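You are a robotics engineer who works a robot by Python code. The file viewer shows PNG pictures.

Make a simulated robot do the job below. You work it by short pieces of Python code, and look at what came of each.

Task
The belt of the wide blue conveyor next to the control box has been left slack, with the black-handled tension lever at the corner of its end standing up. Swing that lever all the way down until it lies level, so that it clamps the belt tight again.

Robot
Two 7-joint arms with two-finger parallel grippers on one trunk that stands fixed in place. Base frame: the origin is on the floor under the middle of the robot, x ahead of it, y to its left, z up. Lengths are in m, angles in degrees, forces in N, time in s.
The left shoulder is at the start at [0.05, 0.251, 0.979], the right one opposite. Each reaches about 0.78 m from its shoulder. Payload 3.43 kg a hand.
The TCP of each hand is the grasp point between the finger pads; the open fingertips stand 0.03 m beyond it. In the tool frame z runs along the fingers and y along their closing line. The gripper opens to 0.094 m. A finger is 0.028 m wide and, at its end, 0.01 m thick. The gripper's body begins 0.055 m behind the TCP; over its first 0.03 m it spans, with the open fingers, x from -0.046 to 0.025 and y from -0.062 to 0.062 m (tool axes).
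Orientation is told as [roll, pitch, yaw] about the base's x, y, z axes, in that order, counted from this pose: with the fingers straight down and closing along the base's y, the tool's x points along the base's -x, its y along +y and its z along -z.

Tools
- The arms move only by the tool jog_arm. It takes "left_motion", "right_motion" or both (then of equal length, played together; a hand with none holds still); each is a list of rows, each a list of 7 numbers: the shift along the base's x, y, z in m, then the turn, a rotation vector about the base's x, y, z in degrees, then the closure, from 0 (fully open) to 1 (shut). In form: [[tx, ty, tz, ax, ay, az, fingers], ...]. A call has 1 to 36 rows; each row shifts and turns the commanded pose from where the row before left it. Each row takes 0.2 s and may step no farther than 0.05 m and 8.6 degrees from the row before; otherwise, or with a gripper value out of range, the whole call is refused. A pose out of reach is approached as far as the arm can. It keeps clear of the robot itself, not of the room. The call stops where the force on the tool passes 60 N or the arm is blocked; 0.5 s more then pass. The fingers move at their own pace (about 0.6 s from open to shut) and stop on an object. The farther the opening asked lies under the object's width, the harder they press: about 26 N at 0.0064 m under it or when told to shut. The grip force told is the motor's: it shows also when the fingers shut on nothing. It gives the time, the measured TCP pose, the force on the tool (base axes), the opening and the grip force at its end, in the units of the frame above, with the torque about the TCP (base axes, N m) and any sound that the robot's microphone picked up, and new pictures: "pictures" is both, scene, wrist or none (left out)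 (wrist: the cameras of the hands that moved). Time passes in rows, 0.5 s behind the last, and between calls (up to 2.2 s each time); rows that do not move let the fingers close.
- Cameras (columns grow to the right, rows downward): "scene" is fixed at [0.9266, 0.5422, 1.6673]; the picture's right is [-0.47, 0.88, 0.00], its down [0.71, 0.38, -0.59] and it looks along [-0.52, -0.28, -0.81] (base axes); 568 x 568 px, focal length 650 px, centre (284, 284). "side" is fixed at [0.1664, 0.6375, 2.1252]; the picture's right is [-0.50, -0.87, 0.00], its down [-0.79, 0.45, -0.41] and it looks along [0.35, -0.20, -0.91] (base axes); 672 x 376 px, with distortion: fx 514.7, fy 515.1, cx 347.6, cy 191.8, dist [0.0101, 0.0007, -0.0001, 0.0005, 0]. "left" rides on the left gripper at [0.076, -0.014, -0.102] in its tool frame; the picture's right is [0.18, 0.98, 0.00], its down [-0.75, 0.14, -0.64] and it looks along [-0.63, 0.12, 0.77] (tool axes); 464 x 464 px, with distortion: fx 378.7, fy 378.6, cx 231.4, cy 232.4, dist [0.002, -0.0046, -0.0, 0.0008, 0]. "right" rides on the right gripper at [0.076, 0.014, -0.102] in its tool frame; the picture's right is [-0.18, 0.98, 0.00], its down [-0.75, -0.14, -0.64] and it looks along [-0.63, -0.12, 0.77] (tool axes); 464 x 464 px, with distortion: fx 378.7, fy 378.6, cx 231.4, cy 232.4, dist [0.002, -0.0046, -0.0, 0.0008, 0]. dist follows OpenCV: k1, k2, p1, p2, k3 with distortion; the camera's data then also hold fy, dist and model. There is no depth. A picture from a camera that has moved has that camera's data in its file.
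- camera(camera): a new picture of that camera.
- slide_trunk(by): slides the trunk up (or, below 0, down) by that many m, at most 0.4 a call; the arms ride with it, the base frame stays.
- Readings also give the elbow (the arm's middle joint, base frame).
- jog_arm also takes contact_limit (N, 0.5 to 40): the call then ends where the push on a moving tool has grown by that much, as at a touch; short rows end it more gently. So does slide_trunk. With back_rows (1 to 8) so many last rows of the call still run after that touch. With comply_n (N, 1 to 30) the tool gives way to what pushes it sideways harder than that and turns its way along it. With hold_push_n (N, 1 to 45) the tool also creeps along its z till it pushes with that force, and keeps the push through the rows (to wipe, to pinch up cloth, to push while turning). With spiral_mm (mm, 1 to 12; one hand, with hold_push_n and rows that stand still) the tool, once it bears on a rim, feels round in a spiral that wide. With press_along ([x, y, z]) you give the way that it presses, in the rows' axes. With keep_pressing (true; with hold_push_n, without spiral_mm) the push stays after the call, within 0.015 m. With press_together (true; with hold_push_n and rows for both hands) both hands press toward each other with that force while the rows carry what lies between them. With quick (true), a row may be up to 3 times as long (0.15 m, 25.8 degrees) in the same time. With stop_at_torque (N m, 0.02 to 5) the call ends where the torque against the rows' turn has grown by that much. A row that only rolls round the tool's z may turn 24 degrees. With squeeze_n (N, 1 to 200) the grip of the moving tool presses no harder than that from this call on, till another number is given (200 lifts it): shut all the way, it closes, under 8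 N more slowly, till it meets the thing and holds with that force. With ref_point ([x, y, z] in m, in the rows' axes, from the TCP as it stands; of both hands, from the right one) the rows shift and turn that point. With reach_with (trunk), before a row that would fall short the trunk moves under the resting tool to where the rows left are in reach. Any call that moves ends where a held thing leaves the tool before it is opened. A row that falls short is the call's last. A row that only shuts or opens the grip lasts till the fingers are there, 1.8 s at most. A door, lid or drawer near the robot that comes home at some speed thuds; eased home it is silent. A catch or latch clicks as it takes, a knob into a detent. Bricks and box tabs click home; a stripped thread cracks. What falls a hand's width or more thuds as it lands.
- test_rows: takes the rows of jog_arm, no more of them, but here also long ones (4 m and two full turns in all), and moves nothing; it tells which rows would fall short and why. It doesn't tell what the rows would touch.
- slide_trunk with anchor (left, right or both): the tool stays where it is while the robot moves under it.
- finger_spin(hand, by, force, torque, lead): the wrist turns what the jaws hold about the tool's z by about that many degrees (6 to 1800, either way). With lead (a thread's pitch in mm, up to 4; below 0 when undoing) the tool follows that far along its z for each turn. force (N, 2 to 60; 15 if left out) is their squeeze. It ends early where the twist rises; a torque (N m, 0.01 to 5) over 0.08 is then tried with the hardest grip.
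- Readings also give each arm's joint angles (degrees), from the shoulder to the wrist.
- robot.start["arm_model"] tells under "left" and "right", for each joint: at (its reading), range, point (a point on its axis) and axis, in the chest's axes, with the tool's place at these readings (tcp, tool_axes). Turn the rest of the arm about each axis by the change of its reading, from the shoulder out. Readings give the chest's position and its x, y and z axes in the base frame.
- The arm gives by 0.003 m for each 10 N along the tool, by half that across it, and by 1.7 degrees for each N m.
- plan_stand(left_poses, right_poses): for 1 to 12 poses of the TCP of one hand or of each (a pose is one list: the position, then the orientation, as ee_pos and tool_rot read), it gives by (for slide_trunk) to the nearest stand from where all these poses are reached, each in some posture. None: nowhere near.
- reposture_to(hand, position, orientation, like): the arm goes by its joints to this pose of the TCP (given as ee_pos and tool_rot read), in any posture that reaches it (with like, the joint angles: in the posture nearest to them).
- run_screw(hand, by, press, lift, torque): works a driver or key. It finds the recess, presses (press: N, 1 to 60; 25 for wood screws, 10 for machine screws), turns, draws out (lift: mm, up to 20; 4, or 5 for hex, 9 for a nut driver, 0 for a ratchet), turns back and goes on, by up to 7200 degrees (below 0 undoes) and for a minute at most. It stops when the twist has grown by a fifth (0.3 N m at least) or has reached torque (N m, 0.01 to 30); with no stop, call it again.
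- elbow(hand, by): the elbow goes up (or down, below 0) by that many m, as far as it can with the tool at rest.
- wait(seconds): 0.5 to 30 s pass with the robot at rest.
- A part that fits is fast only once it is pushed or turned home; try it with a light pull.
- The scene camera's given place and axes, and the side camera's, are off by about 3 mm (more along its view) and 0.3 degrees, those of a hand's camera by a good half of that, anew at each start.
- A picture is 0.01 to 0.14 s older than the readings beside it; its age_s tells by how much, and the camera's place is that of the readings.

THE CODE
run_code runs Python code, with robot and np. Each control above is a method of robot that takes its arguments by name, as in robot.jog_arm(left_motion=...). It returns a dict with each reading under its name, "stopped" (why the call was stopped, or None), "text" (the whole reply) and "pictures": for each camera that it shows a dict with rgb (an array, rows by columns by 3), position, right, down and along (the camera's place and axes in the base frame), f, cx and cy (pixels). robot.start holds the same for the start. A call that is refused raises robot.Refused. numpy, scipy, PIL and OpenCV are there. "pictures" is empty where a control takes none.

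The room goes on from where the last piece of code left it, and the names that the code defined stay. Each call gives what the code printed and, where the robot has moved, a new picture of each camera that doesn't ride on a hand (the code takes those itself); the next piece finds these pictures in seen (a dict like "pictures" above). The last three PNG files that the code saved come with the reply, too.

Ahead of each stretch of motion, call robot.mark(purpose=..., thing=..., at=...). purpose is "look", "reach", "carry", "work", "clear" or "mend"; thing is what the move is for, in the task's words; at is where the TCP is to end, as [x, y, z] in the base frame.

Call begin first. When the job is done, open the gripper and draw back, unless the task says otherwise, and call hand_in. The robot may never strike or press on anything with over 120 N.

Request:
begin()

```text
The code runs in /workdir/runs/start0.
time_s: 0.0
left_ee_pos: [0.303, 0.3803, 1.1727]
left_tool_rot: [0.0, -0.1, 0.0]
left_force: [-1.4, 0.3, -0.3]
left_torque: [-0.01, -0.02, 0.03]
left_gripper_width: 0.0939
left_grip_force: 0.0
left_joint angles: [3.8, 144.1, 21.7, 79.0, 144.9, -115.2, 11.7]
left_elbow: [0.0503, 0.4203, 1.2252]
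right_ee_pos: [0.3407, 0.0075, 1.1389]
right_tool_rot: [0.0, 0.0, 0.0]
right_force: [-0.4, -0.5, -0.6]
right_torque: [0.01, -0.02, 0.02]
right_gripper_width: 0.0942
right_grip_force: 0.1
right_joint angles: [136.0, 0.4, -82.6, 61.5, -49.6, 115.2, -106.3]
right_elbow: [0.2548, -0.2361, 1.195]
trunk travel left (down, up): [-0.194, 0.237]
chest position: [0.0003, 0.0005, 0.9784]
chest axes: [[1.0, 0.0, 0.0], [0.0, 1.0, 0.0], [0.0, 0.0, 1.0]]
at 0 s; pictures: scene, side
```

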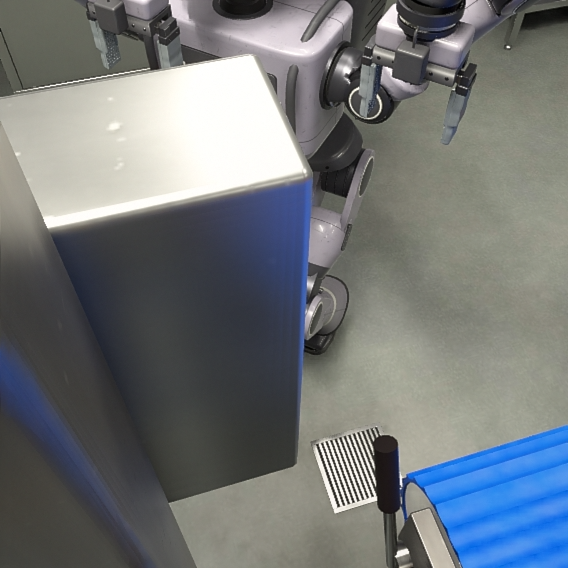

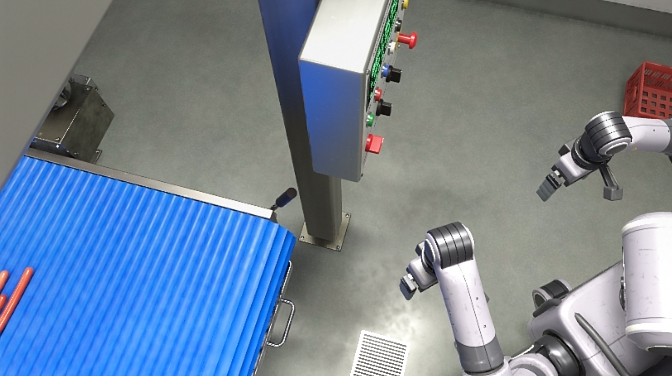

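```python
from PIL import Image
import cv2, json
s=robot.start
print(s.keys())
for k,v in s.items():
    if k not in('pictures','text'): print(k,v)
for n,p in s['pictures'].items():
    print(n,{k:v for k,v in p.items() if k!='rgb'})
def crop(p,box,sc,name):
    im=Image.fromarray(p['rgb']).crop(box)
    im=im.resize((im.width*sc,im.height*sc),Image.BICUBIC); im.save(name)
crop(s['pictures']['scene'],(340,410,500,568),6,'a.png')
crop(s['pictures']['side'],(230,160,350,280),8,'b.png')
```

```text
dict_keys(['stopped', 'text', 'time_s', 'left_ee_pos', 'left_tool_rot', 'left_force', 'left_torque', 'left_gripper_width', 'left_grip_force', 'left_joint angles', 'left_elbow', 'right_ee_pos', 'right_tool_rot', 'right_force', 'right_torque', 'right_gripper_width', 'right_grip_force', 'right_joint angles', 'right_elbow', 'trunk travel left (down, up)', 'chest position', 'chest axes', 'pictures', 'arm_model'])
stopped None
time_s 0.0
left_ee_pos [0.303, 0.3803, 1.1727]
left_tool_rot [0.0, -0.1, 0.0]
left_force [-1.4, 0.3, -0.3]
left_torque [-0.01, -0.02, 0.03]
left_gripper_width 0.0939
left_grip_force 0.0
left_joint angles [3.8, 144.1, 21.7, 79.0, 144.9, -115.2, 11.7]
left_elbow [0.0503, 0.4203, 1.2252]
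right_ee_pos [0.3407, 0.0075, 1.1389]
right_tool_rot [0.0, 0.0, 0.0]
right_force [-0.4, -0.5, -0.6]
right_torque [0.01, -0.02, 0.02]
right_gripper_width 0.0942
right_grip_force 0.1
right_joint angles [136.0, 0.4, -82.6, 61.5, -49.6, 115.2, -106.3]
right_elbow [0.2548, -0.2361, 1.195]
trunk travel left (down, up) [-0.194, 0.237]
chest position [0.0003, 0.0005, 0.9784]
chest axes [[1.0, 0.0, 0.0], [0.0, 1.0, 0.0], [0.0, 0.0, 1.0]]
arm_model {'left': {'at': [3.77, 144.12, 21.66, 78.97, 144.94, -115.17, 11.67], 'range': [[-66.0, 170.0], [-23.0, 147.0], [-147.0, 147.0], [2.0, 144.0], [-164.0, 164.0], [-115.0, 115.0], [-172.0, 172.0]], 'point': [[0.05, 0.1867, 0.0], [0.05, 0.2511, 0.0], [0.0452, 0.3035, 0.0722], [0.0524, 0.4196, 0.2461], [0.1295, 0.4155, 0.3003], [0.303, 0.38, 0.3838], [0.3031, 0.38, 0.3288]], 'axis': [[0.0, -1.0, 0.0], [0.9978, 0.0, 0.0658], [0.0533, -0.5861, -0.8085], [0.4042, 0.753, -0.5193], [-0.8861, 0.1814, -0.4266], [-0.2004, -0.9797, -0.0004], [-0.0015, -0.0001, 1.0]], 'slides': [False, False, False, False, False, False, False], 'tcp': [0.3033, 0.38, 0.1938], 'tool_axes': [[-1.0, -0.0019, -0.0015], [-0.0019, 1.0, 0.0001], [0.0015, 0.0001, -1.0]]}, 'right': {'at': [135.95, 0.35, -82.58, 61.51, -49.57, 115.16, -106.3], 'range': [[-66.0, 170.0], [-23.0, 147.0], [-147.0, 147.0], [2.0, 144.0], [-164.0, 164.0], [-115.0, 115.0], [-172.0, 172.0]], 'point': [[0.05, -0.1867, 0.0], [0.05, -0.2511, 0.0], [0.1121, -0.2517, 0.0642], [0.2551, -0.2331, 0.2158], [0.2916, -0.1627, 0.2668], [0.3413, 0.0074, 0.3501], [0.3413, 0.0075, 0.2951]], 'axis': [[0.0, -1.0, 0.0], [0.7188, 0.0, -0.6952], [0.6952, -0.0062, 0.7188], [-0.7133, -0.1292, 0.6888], [0.2537, 0.8686, 0.4256], [-0.9599, 0.2804, 0.0], [0.0001, 0.0005, -1.0]], 'slides': [False, False, False, False, False, False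, False], 'tcp': [0.3413, 0.0075, 0.1601], 'tool_axes': [[-1.0, -0.0003, -0.0001], [-0.0003, 1.0, 0.0005], [0.0001, 0.0005, -1.0]]}}
scene {'position': array([0.9266, 0.5422, 1.6673]), 'right': array([-0.4678,  0.8838,  0.    ]), 'down': array([ 0.7134,  0.3776, -0.5903]), 'along': array([-0.5217, -0.2761, -0.8072]), 'f': 649.7, 'cx': 284.0, 'cy': 284.0, 'age_s': 0.098}
right {'position': array([0.264 , 0.0207, 1.242 ]), 'right': array([1.828e-01, 9.832e-01, 4.000e-04]), 'down': array([ 0.7534, -0.1403,  0.6424]), 'along': array([ 0.6317, -0.1171, -0.7663]), 'f': 378.7, 'cx': 231.4, 'cy': 232.4, 'fy': 378.6, 'dist': array([ 0.002 , -0.0046, -0.    ,  0.0008,  0.    ]), 'model': 'radial', 'age_s': 0.045}
left {'position': array([0.2255, 0.3661, 1.274 ]), 'right': array([-0.1856,  0.9827, -0.0011]), 'down': array([0.7519, 0.1427, 0.6438]), 'along': array([ 0.6328,  0.1185, -0.7652]), 'f': 378.7, 'cx': 231.4, 'cy': 232.4, 'fy': 378.6, 'dist': array([ 0.002 , -0.0046, -0.    ,  0.0008,  0.    ]), 'model': 'radial', 'age_s': 0.04}
side {'position': array([0.1664, 0.6375, 2.1252]), 'right': array([-0.4951, -0.8688,  0.    ]), 'down': array([-0.7942,  0.4526, -0.4054]), 'along': array([ 0.3522, -0.2007, -0.9141]), 'f': 514.7, 'cx': 347.6, 'cy': 191.8, 'fy': 515.1, 'dist': array([ 0.0101,  0.0007, -0.0001,  0.0005,  0.    ]), 'model': 'radial', 'age_s': 0.068}
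at 0 s; pictures: a.png, b.png
```

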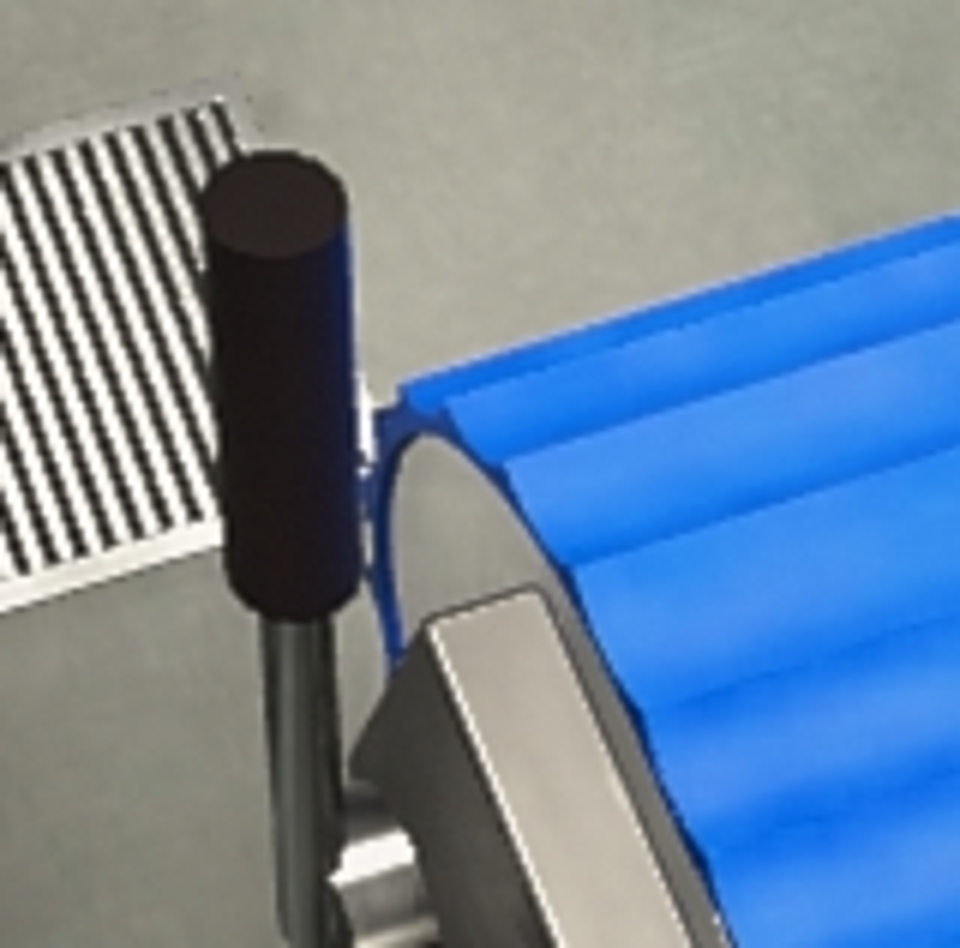

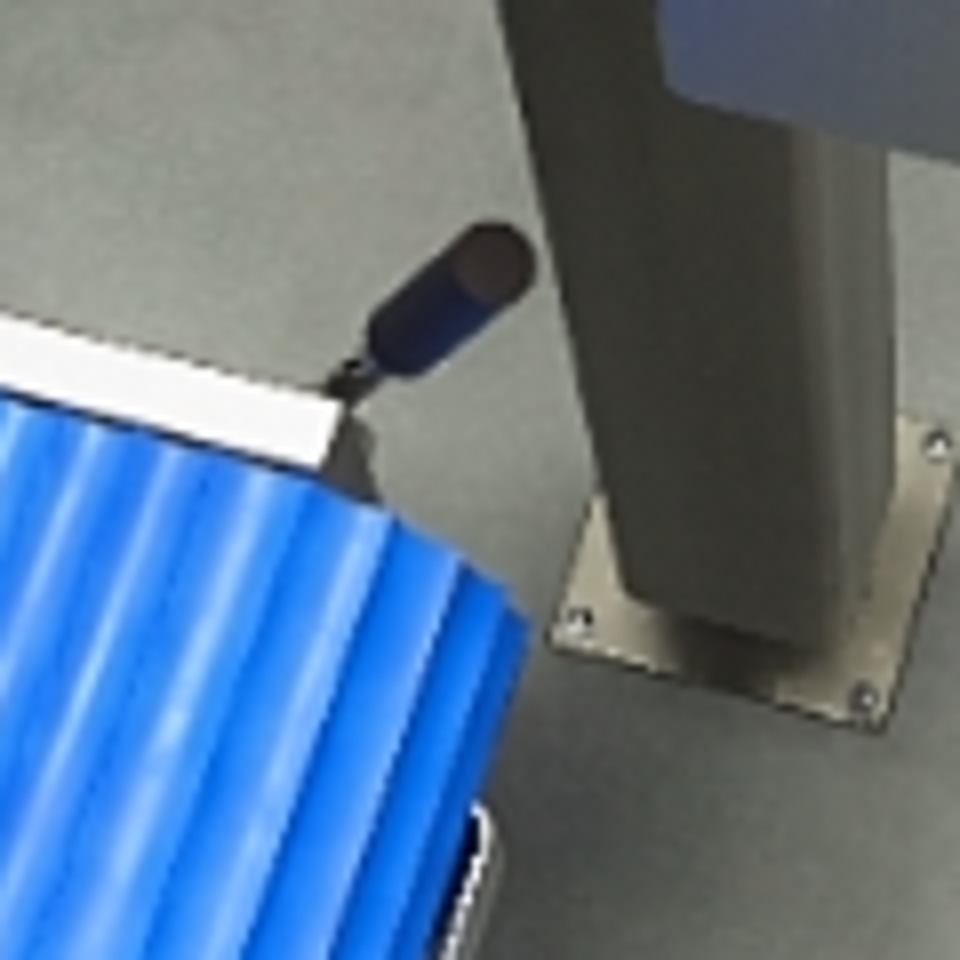

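```python
P=s['pictures']
def ray(p,u,v):
    x=(u-p['cx'])/p['f']; y=(v-p['cy'])/p.get('fy',p['f'])
    if 'dist' in p:
        K=np.array([[p['f'],0,p['cx']],[0,p['fy'],p['cy']],[0,0,1]])
        x,y=cv2.undistortPoints(np.array([[[u,v]]],float),K,np.array(p['dist'],float))[0,0]
    d=p['along']+x*p['right']+y*p['down']
    return np.array(p['position']),d/np.linalg.norm(d)
def tri(*rs):
    A=np.zeros((3,3));b=np.zeros(3)
    for o,d in rs:
        M=np.eye(3)-np.outer(d,d);A+=M;b+=M@o
    X=np.linalg.solve(A,b)
    return X,[float(np.linalg.norm(np.cross(X-o,d))) for o,d in rs]
def proj(p,X):
    d=np.array(X)-p['position']; z=d@p['along']
    return np.array([p['cx']+p['f']*(d@p['right'])/z,p['cy']+p.get('fy',p['f'])*(d@p['down'])/z])
def onz(r,z):
    o,d=r; return o+d*(z-o[2])/d[2]
sc=lambda x,y:ray(P['scene'],340+x/6-.5,410+y/6-.5)
sd=lambda x,y:ray(P['side'],230+x/8-.5,160+y/8-.5)
print('top',tri(sc(275,205),sd(495,262)))
print('grip bottom',tri(sc(295,575),sd(405,340)))
print('rail corner out',tri(sc(430,625),sd(343,402)))
print('rail corner in',tri(sc(540,590),sd(320,468)))
for n in('left','right'):
    Image.fromarray(P[n]['rgb']).resize((928,928),Image.BICUBIC).save(n+'.png')
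Image.fromarray(P['side']['rgb']).resize((1344,752),Image.BICUBIC).save('side.png')
```

```text
top (array([0.64904666, 0.51209829, 1.0370166 ]), [1.46382618172366e-05, 1.4638261817397199e-05])
grip bottom (array([0.67617011, 0.53862295, 0.95405253]), [1.8521908188960753e-05, 1.8521908189009376e-05])
rail corner out (array([0.67039237, 0.56382902, 0.94645064]), [8.10661865042331e-05, 8.10661865043778e-05])
rail corner in (array([0.65471832, 0.5794567 , 0.94550154]), [0.00017668547790730042, 0.00017668547790714682])
at 0 s; pictures: left.png, right.png, side.png
```

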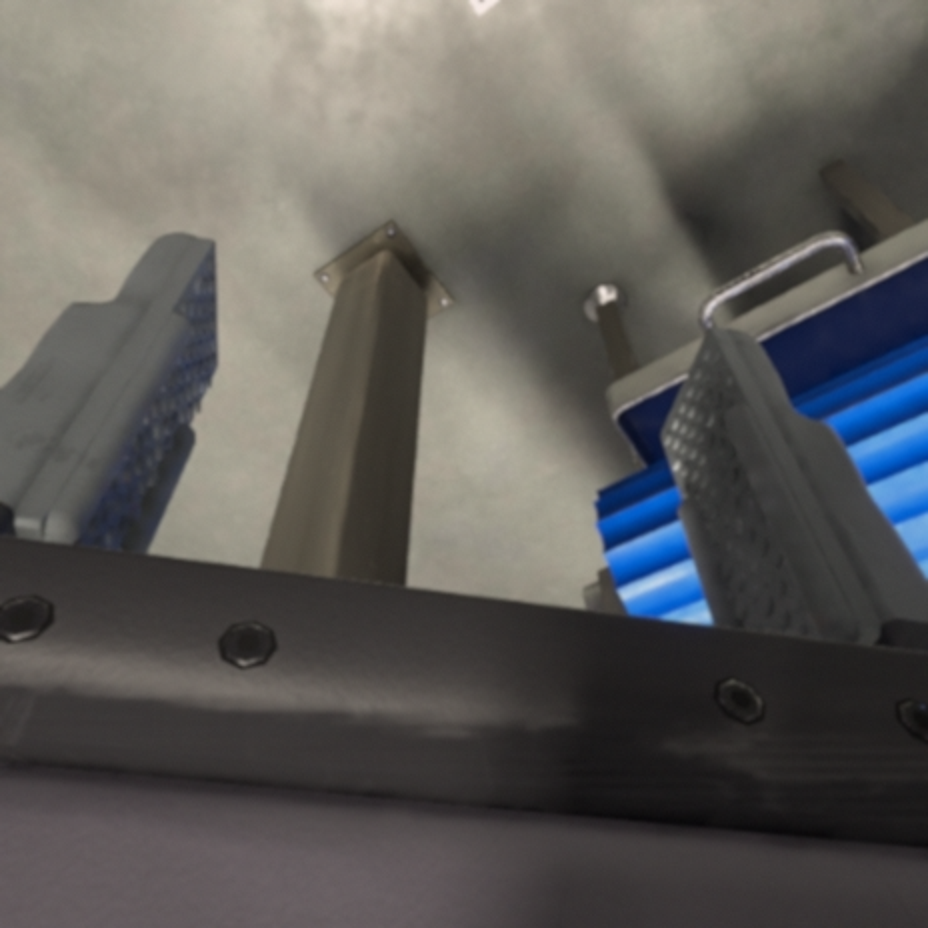

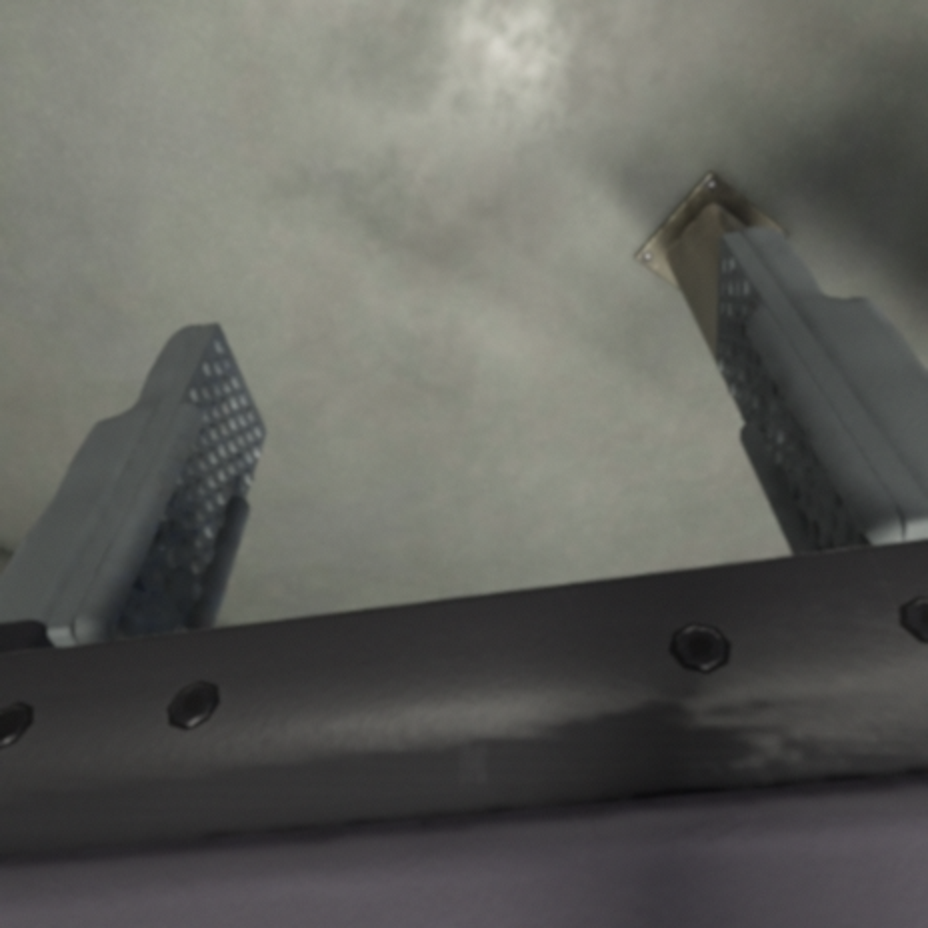

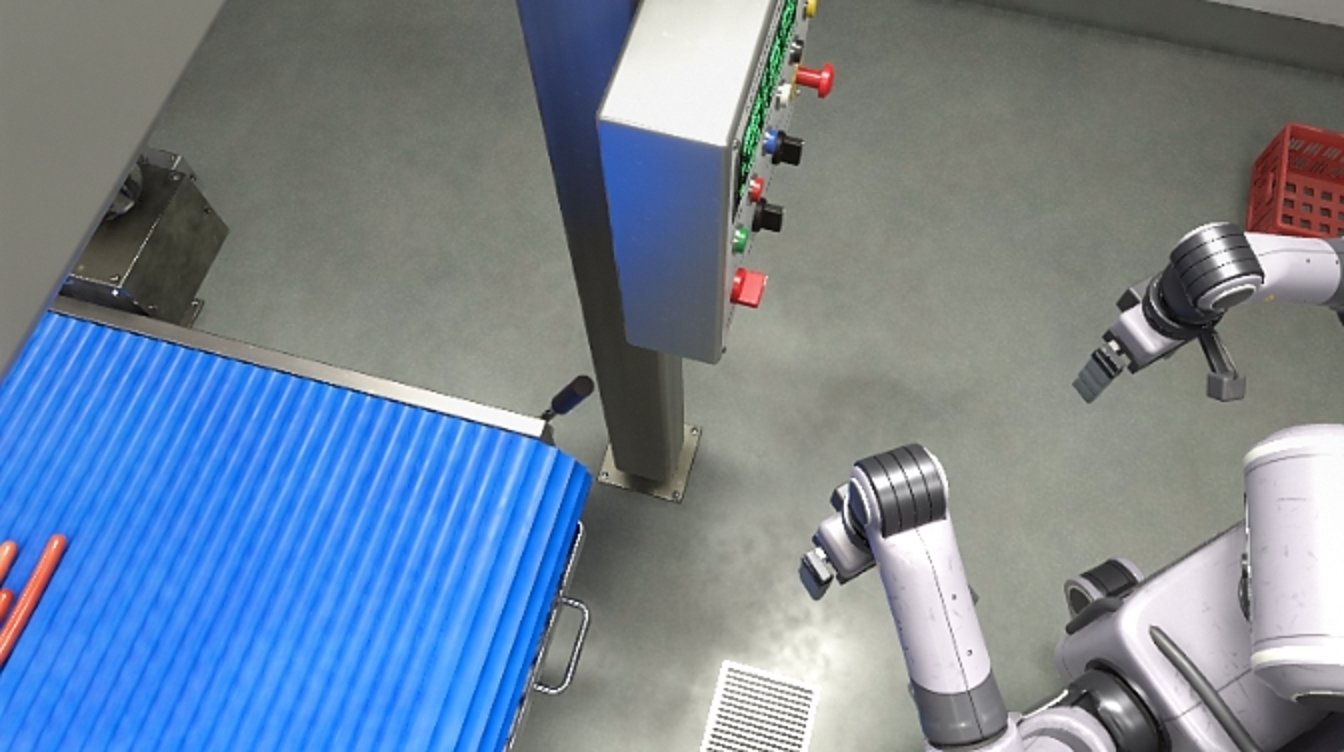

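```python
np.set_printoptions(precision=4,suppress=True)
S=lambda x,y:ray(P['side'],x/2-.5,y/2-.5)
C=lambda x,y:ray(P['scene'],x,y)
a=onz(sd(343,402),0.946); b=onz(S(62,297),0.946); print(a,b,np.degrees(np.arctan2(*(b-a)[[1,0]])))
a=onz(sc(430,625),0.946); b=onz(sc(555,945),0.946); print(a,b,np.degrees(np.arctan2(*(b-a)[[1,0]])))
a=onz(sc(505,465),0.94); b=onz(sc(955,320),0.94); print(a,b,np.degrees(np.arctan2(*(b-a)[[1,0]])))
print('box top back',tri(C(310,175),S(600,120)))
print('box top front',tri(C(253,55),S(730,147)))
print('box bot back',tri(C(297,464),S(628,343)))
Lf=lambda x,y:ray(P['left'],x/2-.5,y/2-.5)
for q in [(600,480),(682,502),(702,427)]: print('plate',onz(S(*q),0))
for q in [(617,468),(670,483)]: print('post',onz(S(*q),0))
# average several frames
ims=[robot.camera(camera='scene')['pictures']['scene']['rgb'].astype(float) for i in range(4)]
m=np.mean(ims,0)
m=(255*(m/255)**0.7).astype(np.uint8)
crop({'rgb':m},(370,498,440,568),14,'a.png')
ims=[robot.camera(camera='side')['pictures']['side']['rgb'].astype(float) for i in range(4)]
m2=np.mean(ims,0)
m2=(255*(m2/255)**0.7).astype(np.uint8)
crop({'rgb':m2},(255,180,305,230),18,'b.png')
```

```text
[0.6706 0.5639 0.946 ] [1.1362 1.0323 0.946 ] 45.17260970182909
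[0.6702 0.5638 0.946 ] [0.7114 0.603  0.946 ] 43.601541470194796
[0.6337 0.5656 0.94  ] [0.5667 0.6321 0.94  ] 135.2240754431932
box top back (array([0.6927, 0.4329, 1.4167]), [0.0015304605598729553, 0.0015304605598728995])
box top front (array([0.613 , 0.3519, 1.4177]), [0.0018310241646152256, 0.0018310241646153642])
box bot back (array([0.6938, 0.4341, 0.9898]), [0.0007426598316083941, 0.0007426598316084276])
plate [0.892  0.4642 0.    ]
plate [0.7607 0.334  0.    ]
plate [0.8896 0.2106 0.    ]
post [0.8981 0.4193 0.    ]
post [0.8109 0.3356 0.    ]
at 0 s; pictures: a.png, b.png
```

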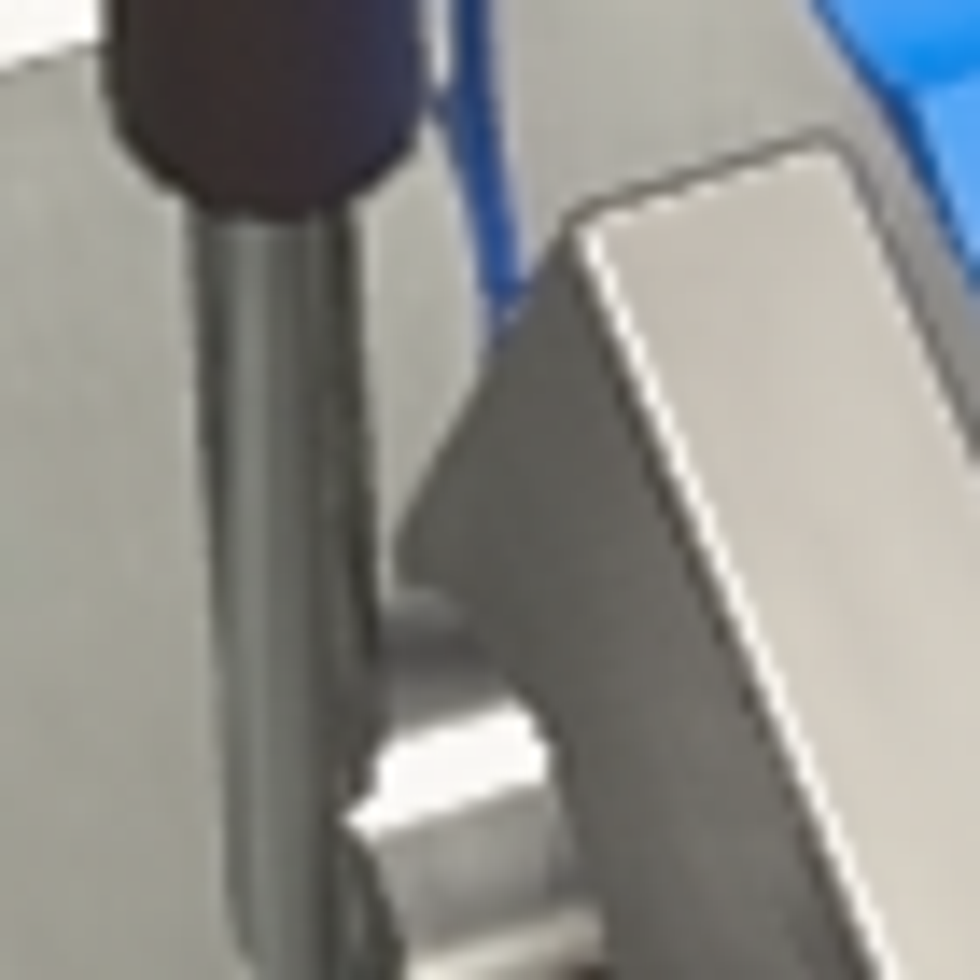

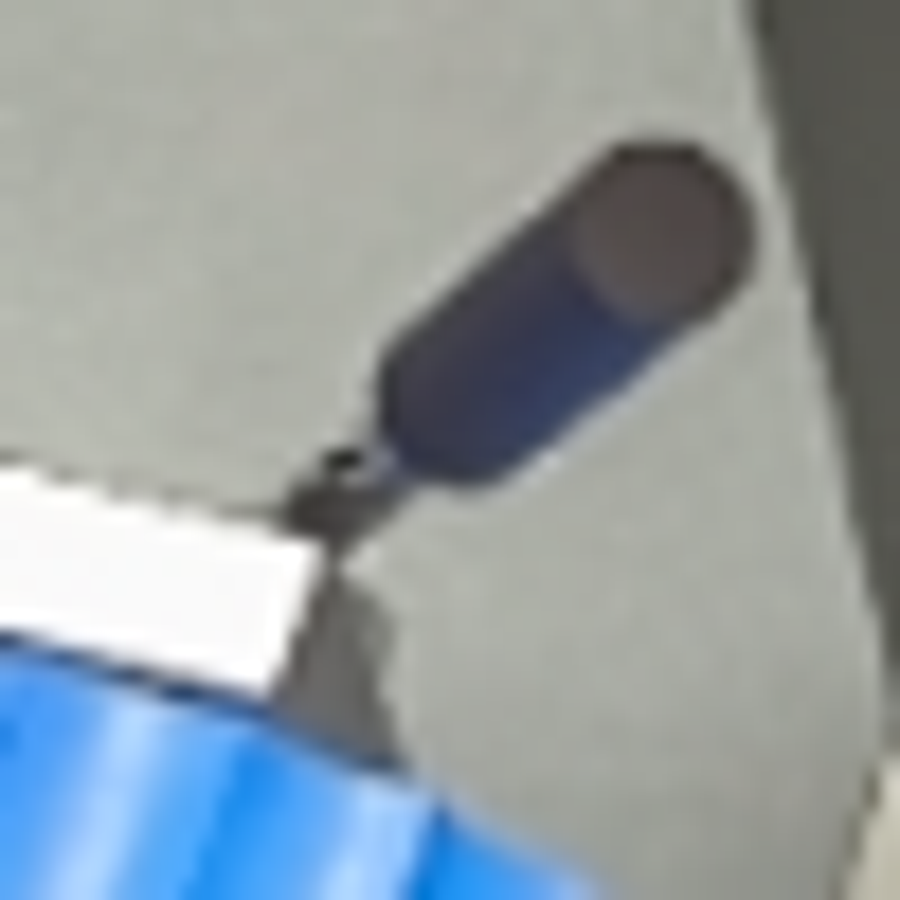

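```python
from scipy.spatial.transform import Rotation as R, Slerp
ang=np.radians(45.1)
e=np.array([np.cos(ang),np.sin(ang),0]); n=np.array([-np.sin(ang),np.cos(ang),0]); Z=np.array([0,0,1.])
F=np.array([e,n,Z])
def onn(r,nn):
    o,d=r; return o+d*(nn-o@n)/(d@n)
top=tri(sc(275,205),sd(495,262))[0]; bot=tri(sc(295,575),sd(405,340))[0]
print(F@top,F@bot)
n0=(top@n+bot@n)/2
s2=lambda x,y:ray(P['scene'],370+x/14-.5,498+y/14-.5)
print('rod end',F@onn(s2(315,930),n0))
nr=tri(sc(430,625),sd(343,402))[0]@n
print('rail',F@onn(s2(572,220),nr),F@onn(s2(392,560),nr))
for q in [(420,595),(470,630),(520,700),(555,770),(595,900),(600,970)]: print('hub',F@onn(s2(*q),nr))
print('tray handle',F@tri(S(588,610),Lf(705,305))[0],F@tri(S(562,692),Lf(840,235))[0],tri(S(588,610),Lf(705,305))[1])
print('belt end',F@tri(sd(528,622),Lf(597,503))[0],tri(sd(528,622),Lf(597,503))[1])
for q in [(400,387),(450,410),(505,465),(572,568),(375,412)]: print('belt',F@onn(sc(*q),-0.049))
R0=np.array([[-1,0,0],[0,1,0],[0,0,-1.]])
def rpy2M(r): return R.from_euler('xyz',r,degrees=True).as_matrix()@R0
def M2rpy(M): return R.from_matrix(M@R0.T).as_euler('xyz',degrees=True)
```

```text
[ 0.8209 -0.0983  1.037 ] [ 0.8588 -0.0988  0.9541]
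rod end [ 0.8996 -0.0985  0.861 ]
rail [ 0.8712 -0.0769  0.9439] [ 0.8707 -0.0769  0.8453]
hub [ 0.8751 -0.0769  0.8502]
hub [ 0.8814 -0.0769  0.8623]
hub [ 0.8893 -0.0769  0.8695]
hub [ 0.8957 -0.0769  0.8717]
hub [ 0.9054 -0.0769  0.8678]
hub [ 0.9094 -0.0769  0.8603]
tray handle [0.7902 0.0902 0.6933] [0.7901 0.2034 0.6971] [0.001851428633056093, 0.0018514286330563593]
belt end [ 0.818  -0.0524  0.8319] [0.005689668746888205, 0.0056896687468882805]
belt [ 0.8149 -0.049   0.8935]
belt [ 0.8294 -0.049   0.9193]
belt [ 0.8474 -0.049   0.9379]
belt [ 0.8716 -0.049   0.9502]
belt [ 0.8111 -0.049   0.869 ]
at 0 s; pictures: none, as the robot has not moved
```

```python
Pv=F.T@np.array([0.898,-0.0985,0.866])
def uvec(th): t=np.radians(th); return -np.cos(t)*e+np.sin(t)*Z
def tvec(th): t=np.radians(th); return np.sin(t)*e+np.cos(t)*Z
def pose(th,tilt,r=0.15,back=0,Pv_=None):
    u=uvec(th); a=np.radians(tilt)
    z=-(np.cos(a)*u+np.sin(a)*n); y=tvec(th); x=np.cross(y,z)
    return (Pv if Pv_ is None else Pv_)+r*u-back*z,np.array([x,y,z]).T
for tilt in (20,30,40,50):
    ps=[pose(65.8,tilt,back=0.09)]+[pose(t,tilt) for t in (65.8,50,35,20,0,-5)]+[pose(0,tilt,back=0.11)]
    r=robot.plan_stand(left_poses=[list(map(float,p))+list(map(float,M2rpy(M))) for p,M in ps])
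    print(tilt,r['text'])
AM=s['arm_model']['left']
def fk(q):
    T=np.eye(4); pts=[]
    for i in range(7):
        p=np.array(AM['point'][i]);a=np.array(AM['axis'][i]);a=a/np.linalg.norm(a)
        pts.append(T[:3,:3]@p+T[:3,3])
        Rm=R.from_rotvec(a*np.radians(q[i]-AM['at'][i])).as_matrix()
        Ti=np.eye(4);Ti[:3,:3]=Rm;Ti[:3,3]=p-Rm@p;T=T@Ti
    return T[:3,:3]@np.array(AM['tcp'])+T[:3,3],T[:3,:3]@np.array(AM['tool_axes']).T,np.array(pts)
for tilt in (20,30,40,50):
    for dz in (0,0.1,0.15,0.2):
        sh=np.array([0.05,0.251,0.979+dz])
        print(tilt,dz,[round(float(np.linalg.norm(p-0.19*M[:,2]-sh)),3) for p,M in [pose(65.8,tilt,back=0.09),pose(65.8,tilt),pose(30,tilt),pose(0,tilt),pose(0,tilt,back=.11)]])
```

```text
20 by: None
30 by: None
40 by: None
50 by: None
20 0 [0.597, 0.607, 0.44, 0.413, 0.309]
20 0.1 [0.56, 0.584, 0.44, 0.451, 0.358]
20 0.15 [0.547, 0.579, 0.448, 0.476, 0.39]
20 0.2 [0.539, 0.578, 0.462, 0.506, 0.425]
30 0 [0.587, 0.6, 0.44, 0.414, 0.311]
30 0.1 [0.553, 0.579, 0.441, 0.451, 0.359]
30 0.15 [0.542, 0.575, 0.45, 0.477, 0.391]
30 0.2 [0.535, 0.575, 0.464, 0.506, 0.426]
40 0 [0.582, 0.597, 0.446, 0.422, 0.329]
40 0.1 [0.552, 0.579, 0.45, 0.459, 0.375]
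40 0.15 [0.543, 0.576, 0.46, 0.484, 0.406]
40 0.2 [0.539, 0.578, 0.475, 0.513, 0.44]
50 0 [0.581, 0.597, 0.46, 0.438, 0.36]
50 0.1 [0.557, 0.582, 0.466, 0.474, 0.403]
50 0.15 [0.552, 0.581, 0.476, 0.499, 0.432]
50 0.2 [0.55, 0.585, 0.492, 0.527, 0.464]
at 0 s; pictures: scene, side
```

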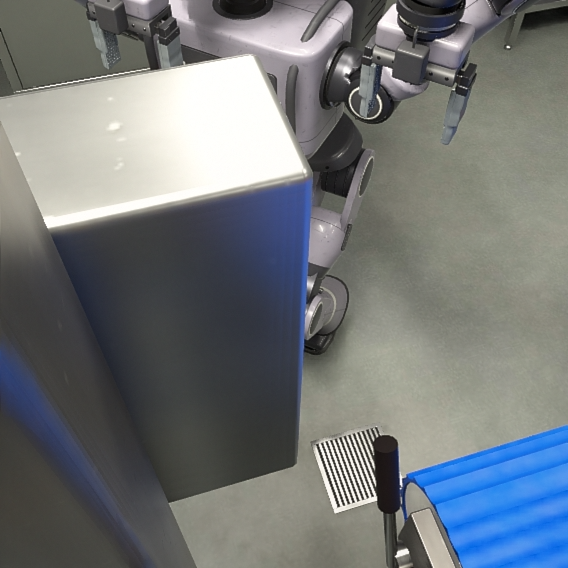

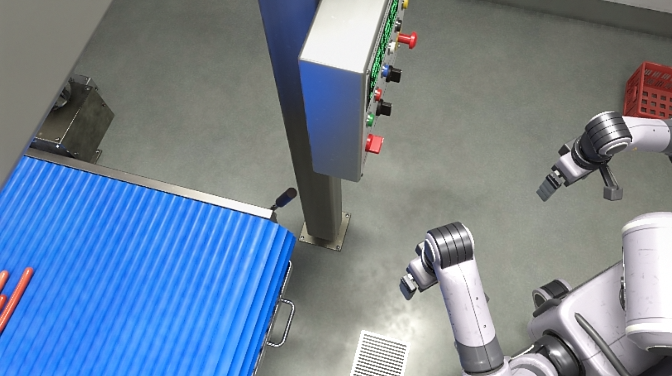

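```python
for q4 in (2,10,20,30,40,60):
    q=list(AM['at']);q[3]=q4
    t,M,pts=fk(q);print(q4,np.linalg.norm(pts[5]-pts[1]))
def ps_(ps): return robot.plan_stand(left_poses=[list(map(float,p))+list(map(float,M2rpy(M))) for p,M in ps])['text']
for tilt in (30,):
    for t in (65.8,60,50,35,20,0,-5): print(tilt,t,ps_([pose(t,tilt)]))
    print(ps_([pose(0,tilt,back=.11)]),ps_([pose(65.8,tilt,back=.09)]),ps_([pose(65.8,tilt,r=.17)]))
```

```text
2 0.5861796885959415
10 0.5868297700283496
20 0.5836239704634044
30 0.575977657471878
40 0.563949073505013
60 0.527144301028574
30 65.8 by: None
30 60 by: 0.1
30 50 by: 0.1
30 35 by: 0.0
30 20 by: 0.0
30 0 by: 0.0
30 -5 by: 0.0
by: 0.0 by: 0.2 by: None
at 0 s; pictures: scene, side
```

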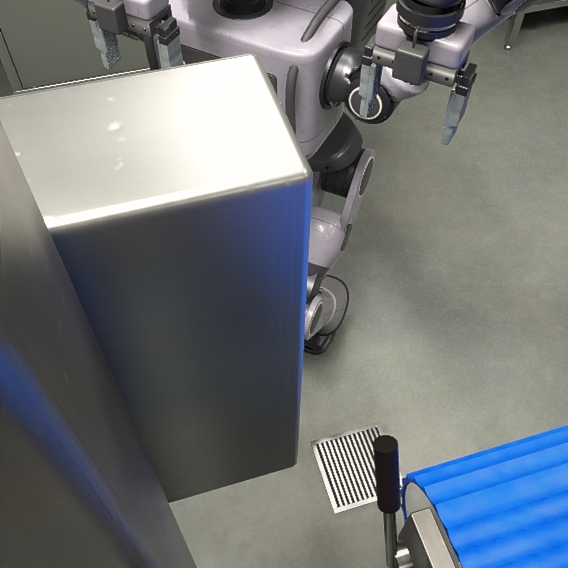

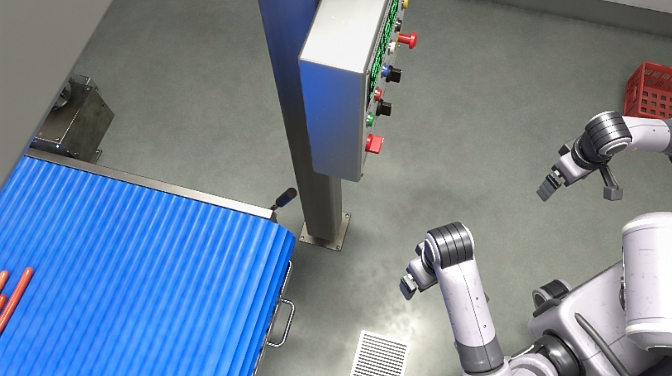

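```python
def pose(th,al=45,ph=25,r=0.15,back=0,Pv_=None):
    u=uvec(th);t=tvec(th); a=np.radians(al); f=np.radians(ph)
    m=np.cos(f)*n-np.sin(f)*t
    z=-(np.cos(a)*u+np.sin(a)*m); y=np.cos(f)*t+np.sin(f)*n; x=np.cross(y,z)
    return (Pv if Pv_ is None else Pv_)+r*u-back*z,np.array([x,y,z]).T
def rows_from(p0,M0,poses,g):
    out=[]
    for i,(p,M) in enumerate(poses):
        gi=g[i] if hasattr(g,'__len__') else g
        out.append([*map(float,p-p0),*map(float,R.from_matrix(M@M0.T).as_rotvec(degrees=True)),float(gi)])
        p0,M0=p,M
    return out
p0=np.array(s['left_ee_pos']);M0=rpy2M(s['left_tool_rot'])
def approach(al,ph,N=14):
    p1,M1=pose(65.8,al,ph,back=0.09)
    c=p1-0.06*M1[:,2]
    sl=Slerp([0,1],R.from_matrix([M0,M1]))
    ss=np.linspace(0,1,200); cur=np.array([(1-k)**2*p0+2*k*(1-k)*c+k*k*p1 for k in ss])
    L=np.r_[0,np.cumsum(np.linalg.norm(np.diff(cur,axis=0),axis=1))];L/=L[-1]
    ps=[]
    for i in range(1,N+1):
        k=i/N;k=3*k*k-2*k**3
        ps.append((np.array([np.interp(k,L,cur[:,j]) for j in range(3)]),sl(k).as_matrix()))
    return ps
for al,ph in((45,25),(45,30),(40,30)):
    ps=approach(al,ph)+[pose(65.8,al,ph,back=b) for b in(.06,.03,0)]+[pose(t,al,ph) for t in np.linspace(60,-4,9)]+[pose(0,al,ph,back=b) for b in(.04,.08,.12)]
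    rw=rows_from(p0,M0,ps,0.3)
    print(al,ph,np.max(np.linalg.norm(np.array(rw)[:14,:3],axis=1)),np.max(np.linalg.norm(np.array(rw)[:14,3:6],axis=1)))
    print(robot.test_rows(left_motion=rw)['text'])
```

```text
45 25 0.03644849743594187 6.897830556401624
left hand would fall short: row 26 (row 26: joint 1 at its end (1 is at the shoulder); short by 0.007 m and 3.0 degrees; another posture of the arm reaches the last pose; with reach_with the robot looks for a place from which the rows are in reach)
45 30 0.036114525918381185 6.825932398215938
left hand would fall short: row 26 (row 26: joint 1 at its end (1 is at the shoulder); short by 0.013 m and 5.0 degrees; another posture of the arm reaches the last pose; with reach_with the robot looks for a place from which the rows are in reach)
40 30 0.0360768801930026 6.339997340622712
left hand would fall short: row 20 (row 20: the arm can't take that pose from this posture; short by 0.02 m and 7.0 degrees; another posture of the arm reaches the last pose; with reach_with the robot looks for a place from which the rows are in reach)
at 0 s; pictures: scene, side
```

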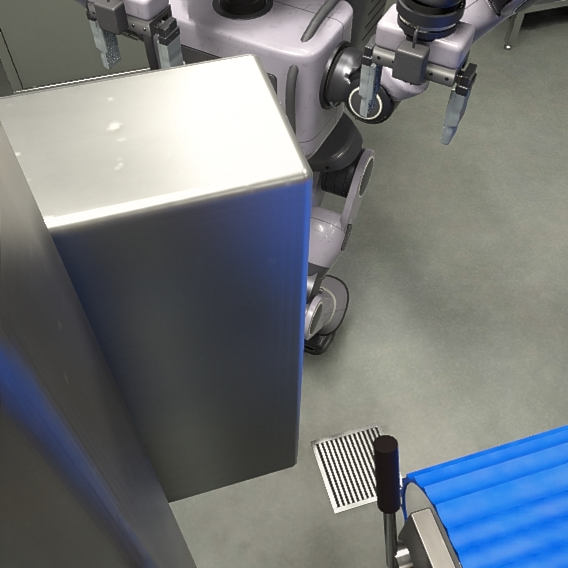

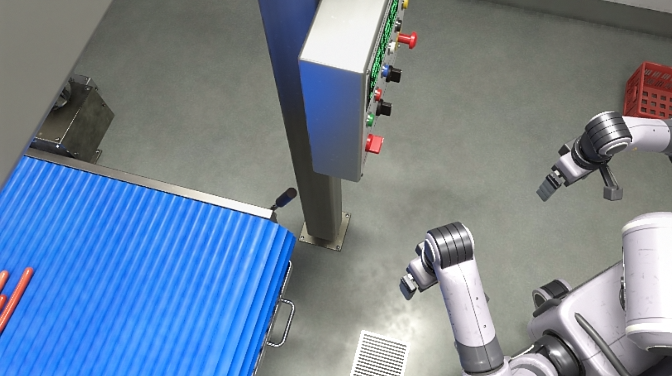

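```python
from scipy.optimize import least_squares
ch=np.array(s['chest position']); rng=np.array(AM['range'])
def ik(p,M,q0,w=2e-4,dz=0):
    q0=np.clip(np.array(q0,float),rng[:,0]+.5,rng[:,1]-.5)
    def f(q):
        t,Mm,_=fk(q); U,_,V=np.linalg.svd(Mm)
        return np.r_[(t+ch+[0,0,dz]-p)*5,R.from_matrix(U@V@M.T).as_rotvec(),w*(q-q0)]
    r=least_squares(f,q0,bounds=(rng[:,0],rng[:,1]),x_scale=50)
    return r.x,np.linalg.norm(r.fun[:6])
qs=np.array(AM['at'])
ps=approach(45,25)+[pose(65.8,back=b) for b in(.06,.03,0)]+[pose(t) for t in np.linspace(60,-4,9)]+[pose(0,back=b) for b in(.04,.08,.12)]
q=qs
for i,(p,M) in enumerate(ps):
    q,err=ik(p,M,q); print(i+1,q.round(0),round(err,4),'elbow',(fk(q)[2][3]+ch).round(3))
p1,M1=pose(65.8,back=0.09)
for seed in ([110,50,-80,55,60,-60,0],[80,45,-40,55,0,-60,0],[80,45,-40,55,150,-60,0],[110,50,-80,55,-60,60,0],[130,45,-120,55,140,-60,0],[80,30,20,55,140,-60,0]):
    q1,err=ik(p1,M1,seed); print('\n',q1.round(0),round(err,4),(fk(q1)[2][3]+ch).round(3))
    for k in np.linspace(0,1,6):
        t,Mm,pts=fk(qs+(q1-qs)*k); print('  ',(F@(t+ch)).round(3),(F@(pts[5]+ch)).round(3))
```

```text
1 [   4.  144.   22.   79.  144. -114.   11.] 0.0 elbow [0.053 0.421 1.224]
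2 [   3.  143.   22.   79.  142. -112.    9.] 0.0 elbow [0.055 0.426 1.221]
3 [   3.  141.   22.   79.  139. -108.    7.] 0.0 elbow [0.058 0.433 1.215]
4 [   2.  139.   22.   80.  135. -102.    3.] 0.0 elbow [0.062 0.441 1.208]
5 [  0. 136.  22.  80. 132. -96.   0.] 0.0 elbow [0.067 0.452 1.199]
6 [ -1. 133.  22.  81. 128. -88.  -4.] 0.0 elbow [0.073 0.463 1.187]
7 [ -3. 130.  22.  81. 124. -80.  -8.] 0.0 elbow [0.08  0.475 1.174]
8 [ -6. 127.  22.  80. 121. -72. -12.] 0.0 elbow [0.088 0.485 1.16 ]
9 [-10. 124.  23.  79. 119. -64. -16.] 0.0 elbow [0.097 0.494 1.146]
10 [-14. 122.  25.  77. 118. -56. -21.] 0.0 elbow [0.108 0.5   1.132]
11 [-19. 120.  27.  75. 119. -50. -27.] 0.0 elbow [0.119 0.504 1.121]
12 [-24. 119.  29.  73. 120. -44. -31.] 0.0 elbow [0.129 0.507 1.112]
13 [-28. 119.  31.  72. 122. -41. -34.] 0.0 elbow [0.136 0.507 1.106]
14 [-29. 119.  32.  71. 122. -39. -35.] 0.0 elbow [0.139 0.508 1.104]
15 [-37. 122.  35.  66. 126. -37. -38.] 0.0001 elbow [0.163 0.499 1.102]
16 [-45. 125.  39.  60. 130. -35. -42.] 0.0001 elbow [0.189 0.488 1.096]
17 [-53. 129.  43.  52. 135. -35. -47.] 0.0001 elbow [0.216 0.475 1.085]
18 [-47. 126.  36.  64. 127. -24. -40.] 0.0002 elbow [0.196 0.486 1.093]
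19 [-37. 130.  15.  76. 125.  -6. -33.] 0.0004 elbow [0.183 0.476 1.123]
20 [-33. 139.  -1.  85. 137.  14. -39.] 0.0003 elbow [0.19  0.448 1.154]
21 [-35. 142.  -6.  91. 145.  30. -48.] 0.0001 elbow [0.201 0.435 1.159]
22 [-39. 143.  -7.  95. 148.  43. -55.] 0.0001 elbow [0.215 0.432 1.15 ]
23 [-45. 143.  -6.  96. 148.  56. -61.] 0.0001 elbow [0.231 0.433 1.131]
24 [-52. 143.  -4.  95. 147.  67. -66.] 0.0001 elbow [0.249 0.434 1.107]
25 [-61. 143.  -2.  91. 146.  77. -70.] 0.0001 elbow [0.267 0.432 1.077]
26 [-66. 142.  -0.  88. 144.  82. -74.] 0.0585 elbow [0.273 0.434 1.056]
27 [-64. 140.  -2.  95. 142.  87. -75.] 0.0 elbow [0.261 0.445 1.061]
28 [-63. 137.  -5. 102. 140.  93. -77.] 0.0 elbow [0.252 0.455 1.06 ]
29 [-63. 135.  -8. 108. 137.  99. -79.] 0.0 elbow [0.245 0.464 1.056]

 [104.  69. -74.  71.  87. -60. -28.] 0.0002 [0.168 0.523 1.012]
   [0.484 0.054 1.172] [0.484 0.054 1.362]
   [0.57  0.164 1.149] [0.537 0.223 1.327]
   [0.648 0.219 1.076] [0.592 0.311 1.233]
   [0.719 0.186 1.005] [0.649 0.296 1.144]
   [0.77  0.084 0.989] [0.686 0.201 1.113]
   [ 0.786 -0.041  1.05 ] [0.679 0.081 1.149]

 [ 72.  54. -15.  71.  59. -81. -35.] 0.0002 [0.228 0.488 0.941]
   [0.484 0.054 1.172] [0.484 0.054 1.362]
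   [0.568 0.144 1.154] [0.534 0.194 1.335]
   [0.646 0.193 1.099] [0.587 0.273 1.261]
   [0.717 0.174 1.039] [0.641 0.273 1.182]
   [0.77  0.088 1.014] [0.679 0.199 1.138]
   [ 0.786 -0.041  1.05 ] [0.679 0.081 1.149]

 [ 93.  68. -58.  71.  81. -65. -29.] 0.0002 [0.179 0.52  0.995]
   [0.484 0.054 1.172] [0.484 0.054 1.362]
   [0.569 0.155 1.151] [0.536 0.211 1.33 ]
   [0.647 0.209 1.086] [0.59  0.296 1.245]
   [0.717 0.184 1.02 ] [0.645 0.288 1.161]
   [0.77  0.088 0.999] [0.683 0.203 1.124]
   [ 0.786 -0.041  1.05 ] [0.679 0.081 1.149]

 [113.  70. -88.  71. -88.  57. 152.] 0.0009 [0.161 0.524 1.027]
   [0.484 0.054 1.172] [0.484 0.054 1.362]
   [0.68  0.236 1.197] [0.538 0.234 1.323]
   [0.779 0.369 1.208] [0.595 0.324 1.219]
   [0.828 0.277 1.202] [0.654 0.3   1.127]
   [0.809 0.054 1.138] [0.69  0.198 1.103]
   [ 0.786 -0.041  1.05 ] [0.679 0.081 1.149]

 [ 139.   67. -127.   71.  108.  -47.  -31.] 0.0002 [0.145 0.519 1.07 ]
   [0.484 0.054 1.172] [0.484 0.054 1.362]
   [0.574 0.189 1.134] [0.546 0.266 1.305]
   [0.654 0.23  1.027] [0.611 0.348 1.169]
   [0.721 0.15  0.948] [0.673 0.286 1.072]
   [0.762 0.03  0.956] [0.699 0.165 1.074]
   [ 0.786 -0.041  1.05 ] [0.679 0.081 1.149]

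 [ 76.  59. -26.  71.  67. -76. -32.] 0.0002 [0.21  0.503 0.957]
   [0.484 0.054 1.172] [0.484 0.054 1.362]
   [0.568 0.145 1.154] [0.535 0.196 1.334]
   [0.646 0.194 1.097] [0.588 0.276 1.259]
   [0.716 0.175 1.037] [0.641 0.274 1.18 ]
   [0.769 0.089 1.012] [0.679 0.2   1.137]
   [ 0.786 -0.041  1.05 ] [0.679 0.081 1.149]
at 0 s; pictures: none, as the robot has not moved
```

```python
for al,ph,r_ in((45,22,.155),(45,20,.155),(45,18,.155),(45,15,.155),(50,18,.155),(50,15,.155),(55,15,.155),(40,20,.155)):
    ps=approach(al,ph)+[pose(65.8,al,ph,r_,back=b) for b in(.06,.03,0)]+[pose(t,al,ph,r_) for t in np.arange(60,-13,-5)]+[pose(0,al,ph,r_,back=b) for b in(0,.04,.08,.12)]
    rw=rows_from(p0,M0,ps,0.3)
    print(al,ph,len(rw),'row30=level',robot.test_rows(left_motion=rw)['text'])
```

```text
45 22 36 row30=level left hand would fall short: row 31, 32, 33 (row 31: joint 1 at its end (1 is at the shoulder); short by 0.007 m and 2.0 degrees; another posture of the arm reaches the last pose; with reach_with the robot looks for a place from which the rows are in reach)
45 20 36 row30=level left hand would fall short: row 31, 32, 33 (row 31: joint 1 at its end (1 is at the shoulder); short by 0.004 m and 1.0 degrees; another posture of the arm reaches the last pose; with reach_with the robot looks for a place from which the rows are in reach)
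45 18 36 row30=level left hand would fall short: row 32 (row 32: joint 1, 2 at its end (1 is at the shoulder); short by 0.015 m and 5.0 degrees; another posture of the arm reaches the last pose; with reach_with the robot looks for a place from which the rows are in reach)
45 15 36 row30=level left hand would fall short: row 32 (row 32: joint 1 at its end (1 is at the shoulder); short by 0.011 m and 4.0 degrees; another posture of the arm reaches the last pose; with reach_with the robot looks for a place from which the rows are in reach)
50 18 36 row30=level left hand would fall short: row 31, 32, 33 (row 31: joint 1 at its end (1 is at the shoulder); short by 0.004 m and 1.0 degrees; another posture of the arm reaches the last pose; with reach_with the robot looks for a place from which the rows are in reach)
50 15 36 row30=level left hand would fall short: row 32 (row 32: joint 1 at its end (1 is at the shoulder); short by 0.013 m and 5.0 degrees; another posture of the arm reaches the last pose; with reach_with the robot looks for a place from which the rows are in reach)
55 15 36 row30=level left hand would fall short: row 31, 32, 33 (row 31: joint 1 at its end (1 is at the shoulder); short by 0.003 m and 0.0 degrees; another posture of the arm reaches the last pose; with reach_with the robot looks for a place from which the rows are in reach)
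40 20 36 row30=level left hand would fall short: row 32 (row 32: joint 1, 2 at its end (1 is at the shoulder); short by 0.015 m and 5.0 degrees; another posture of the arm reaches the last pose; with reach_with the robot looks for a place from which the rows are in reach)
at 0 s; pictures: scene, side
```

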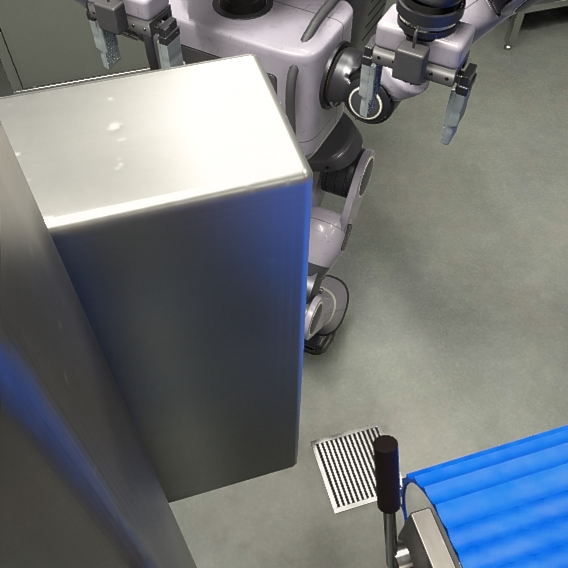

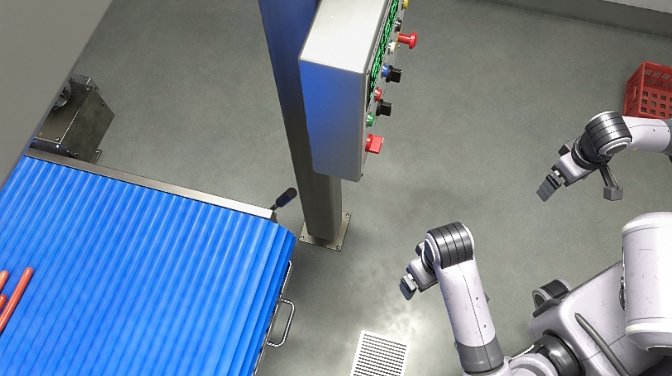

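```python
AL,PH,RG=45,16,0.155
TH0=65.7
def gp(th,back=0,r=None): return pose(th,AL,PH,RG if r is None else r,back)
def approach(N=14):
    p1,M1=gp(TH0,0.09)
    c=p1-0.06*M1[:,2]
    sl=Slerp([0,1],R.from_matrix([M0,M1]))
    ss=np.linspace(0,1,200); cur=np.array([(1-k)**2*p0+2*k*(1-k)*c+k*k*p1 for k in ss])
    L=np.r_[0,np.cumsum(np.linalg.norm(np.diff(cur,axis=0),axis=1))];L/=L[-1]
    ps=[]
    for i in range(1,N+1):
        k=i/N;k=3*k*k-2*k**3
        ps.append((np.array([np.interp(k,L,cur[:,j]) for j in range(3)]),sl(k).as_matrix()))
    return ps
ap=approach()
ps=ap+[gp(TH0,b) for b in(.06,.03,0)]+[gp(t) for t in np.arange(62,-6,-4)]
tt=robot.test_rows(left_motion=rows_from(p0,M0,ps,0.25))['text'];print(tt)
if 'fall short' not in tt or 'no row' in tt.lower():
    robot.mark(purpose='reach',thing='black-handled tension lever',at=list(map(float,gp(TH0)[0])))
    r=robot.jog_arm(left_motion=rows_from(p0,M0,ap,0.25),pictures='both')
    print(r['text'])
    cp,cM=ap[-1]
    def overlay(p,name,th=TH0,k=2):
        im=cv2.resize(np.ascontiguousarray(p['rgb']),None,fx=k,fy=k,interpolation=cv2.INTER_CUBIC)
        for rr in (0,0.097,0.188):
            u=(proj(p,Pv+rr*uvec(th))+.5)*k
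            cv2.circle(im,(int(u[0]),int(u[1])),4,(255,0,0),1)
        Image.fromarray(im).save(name)
    L1=r['pictures']['left'];overlay(L1,'left.png')
```

```text
every row is in reach
time_s: 3.3
left_ee_pos: [0.5867, 0.534, 1.0595]
left_tool_rot: [34.5, -46.3, -53.8]
left_force: [1.2, 0.6, 0.5]
left_torque: [0.01, -0.01, -0.02]
left_gripper_width: 0.0712
left_grip_force: 0.0
left_joint angles: [-37.4, 119.9, 42.8, 59.7, 129.9, -50.6, -52.5]
left_elbow: [0.1592, 0.5031, 1.0982]
right_ee_pos: [0.3407, 0.0075, 1.1389]
right_tool_rot: [0.0, 0.0, 0.0]
right_force: [0.1, -0.7, 0.1]
right_torque: [0.01, 0.01, 0.02]
right_gripper_width: 0.0942
right_grip_force: 0.1
right_joint angles: [136.0, 0.4, -82.6, 61.5, -49.6, 115.2, -106.3]
right_elbow: [0.2548, -0.2361, 1.195]
left joints allow a turn about the tool's z of: [120.0, -240.0]
trunk travel left (down, up): [-0.194, 0.237]
chest position: [0.0003, 0.0005, 0.9783]
chest axes: [[1.0, 0.0, 0.0], [0.0, 1.0, 0.0], [0.0, 0.0, 1.0]]
at 3 s; pictures: scene, side, left.png
```

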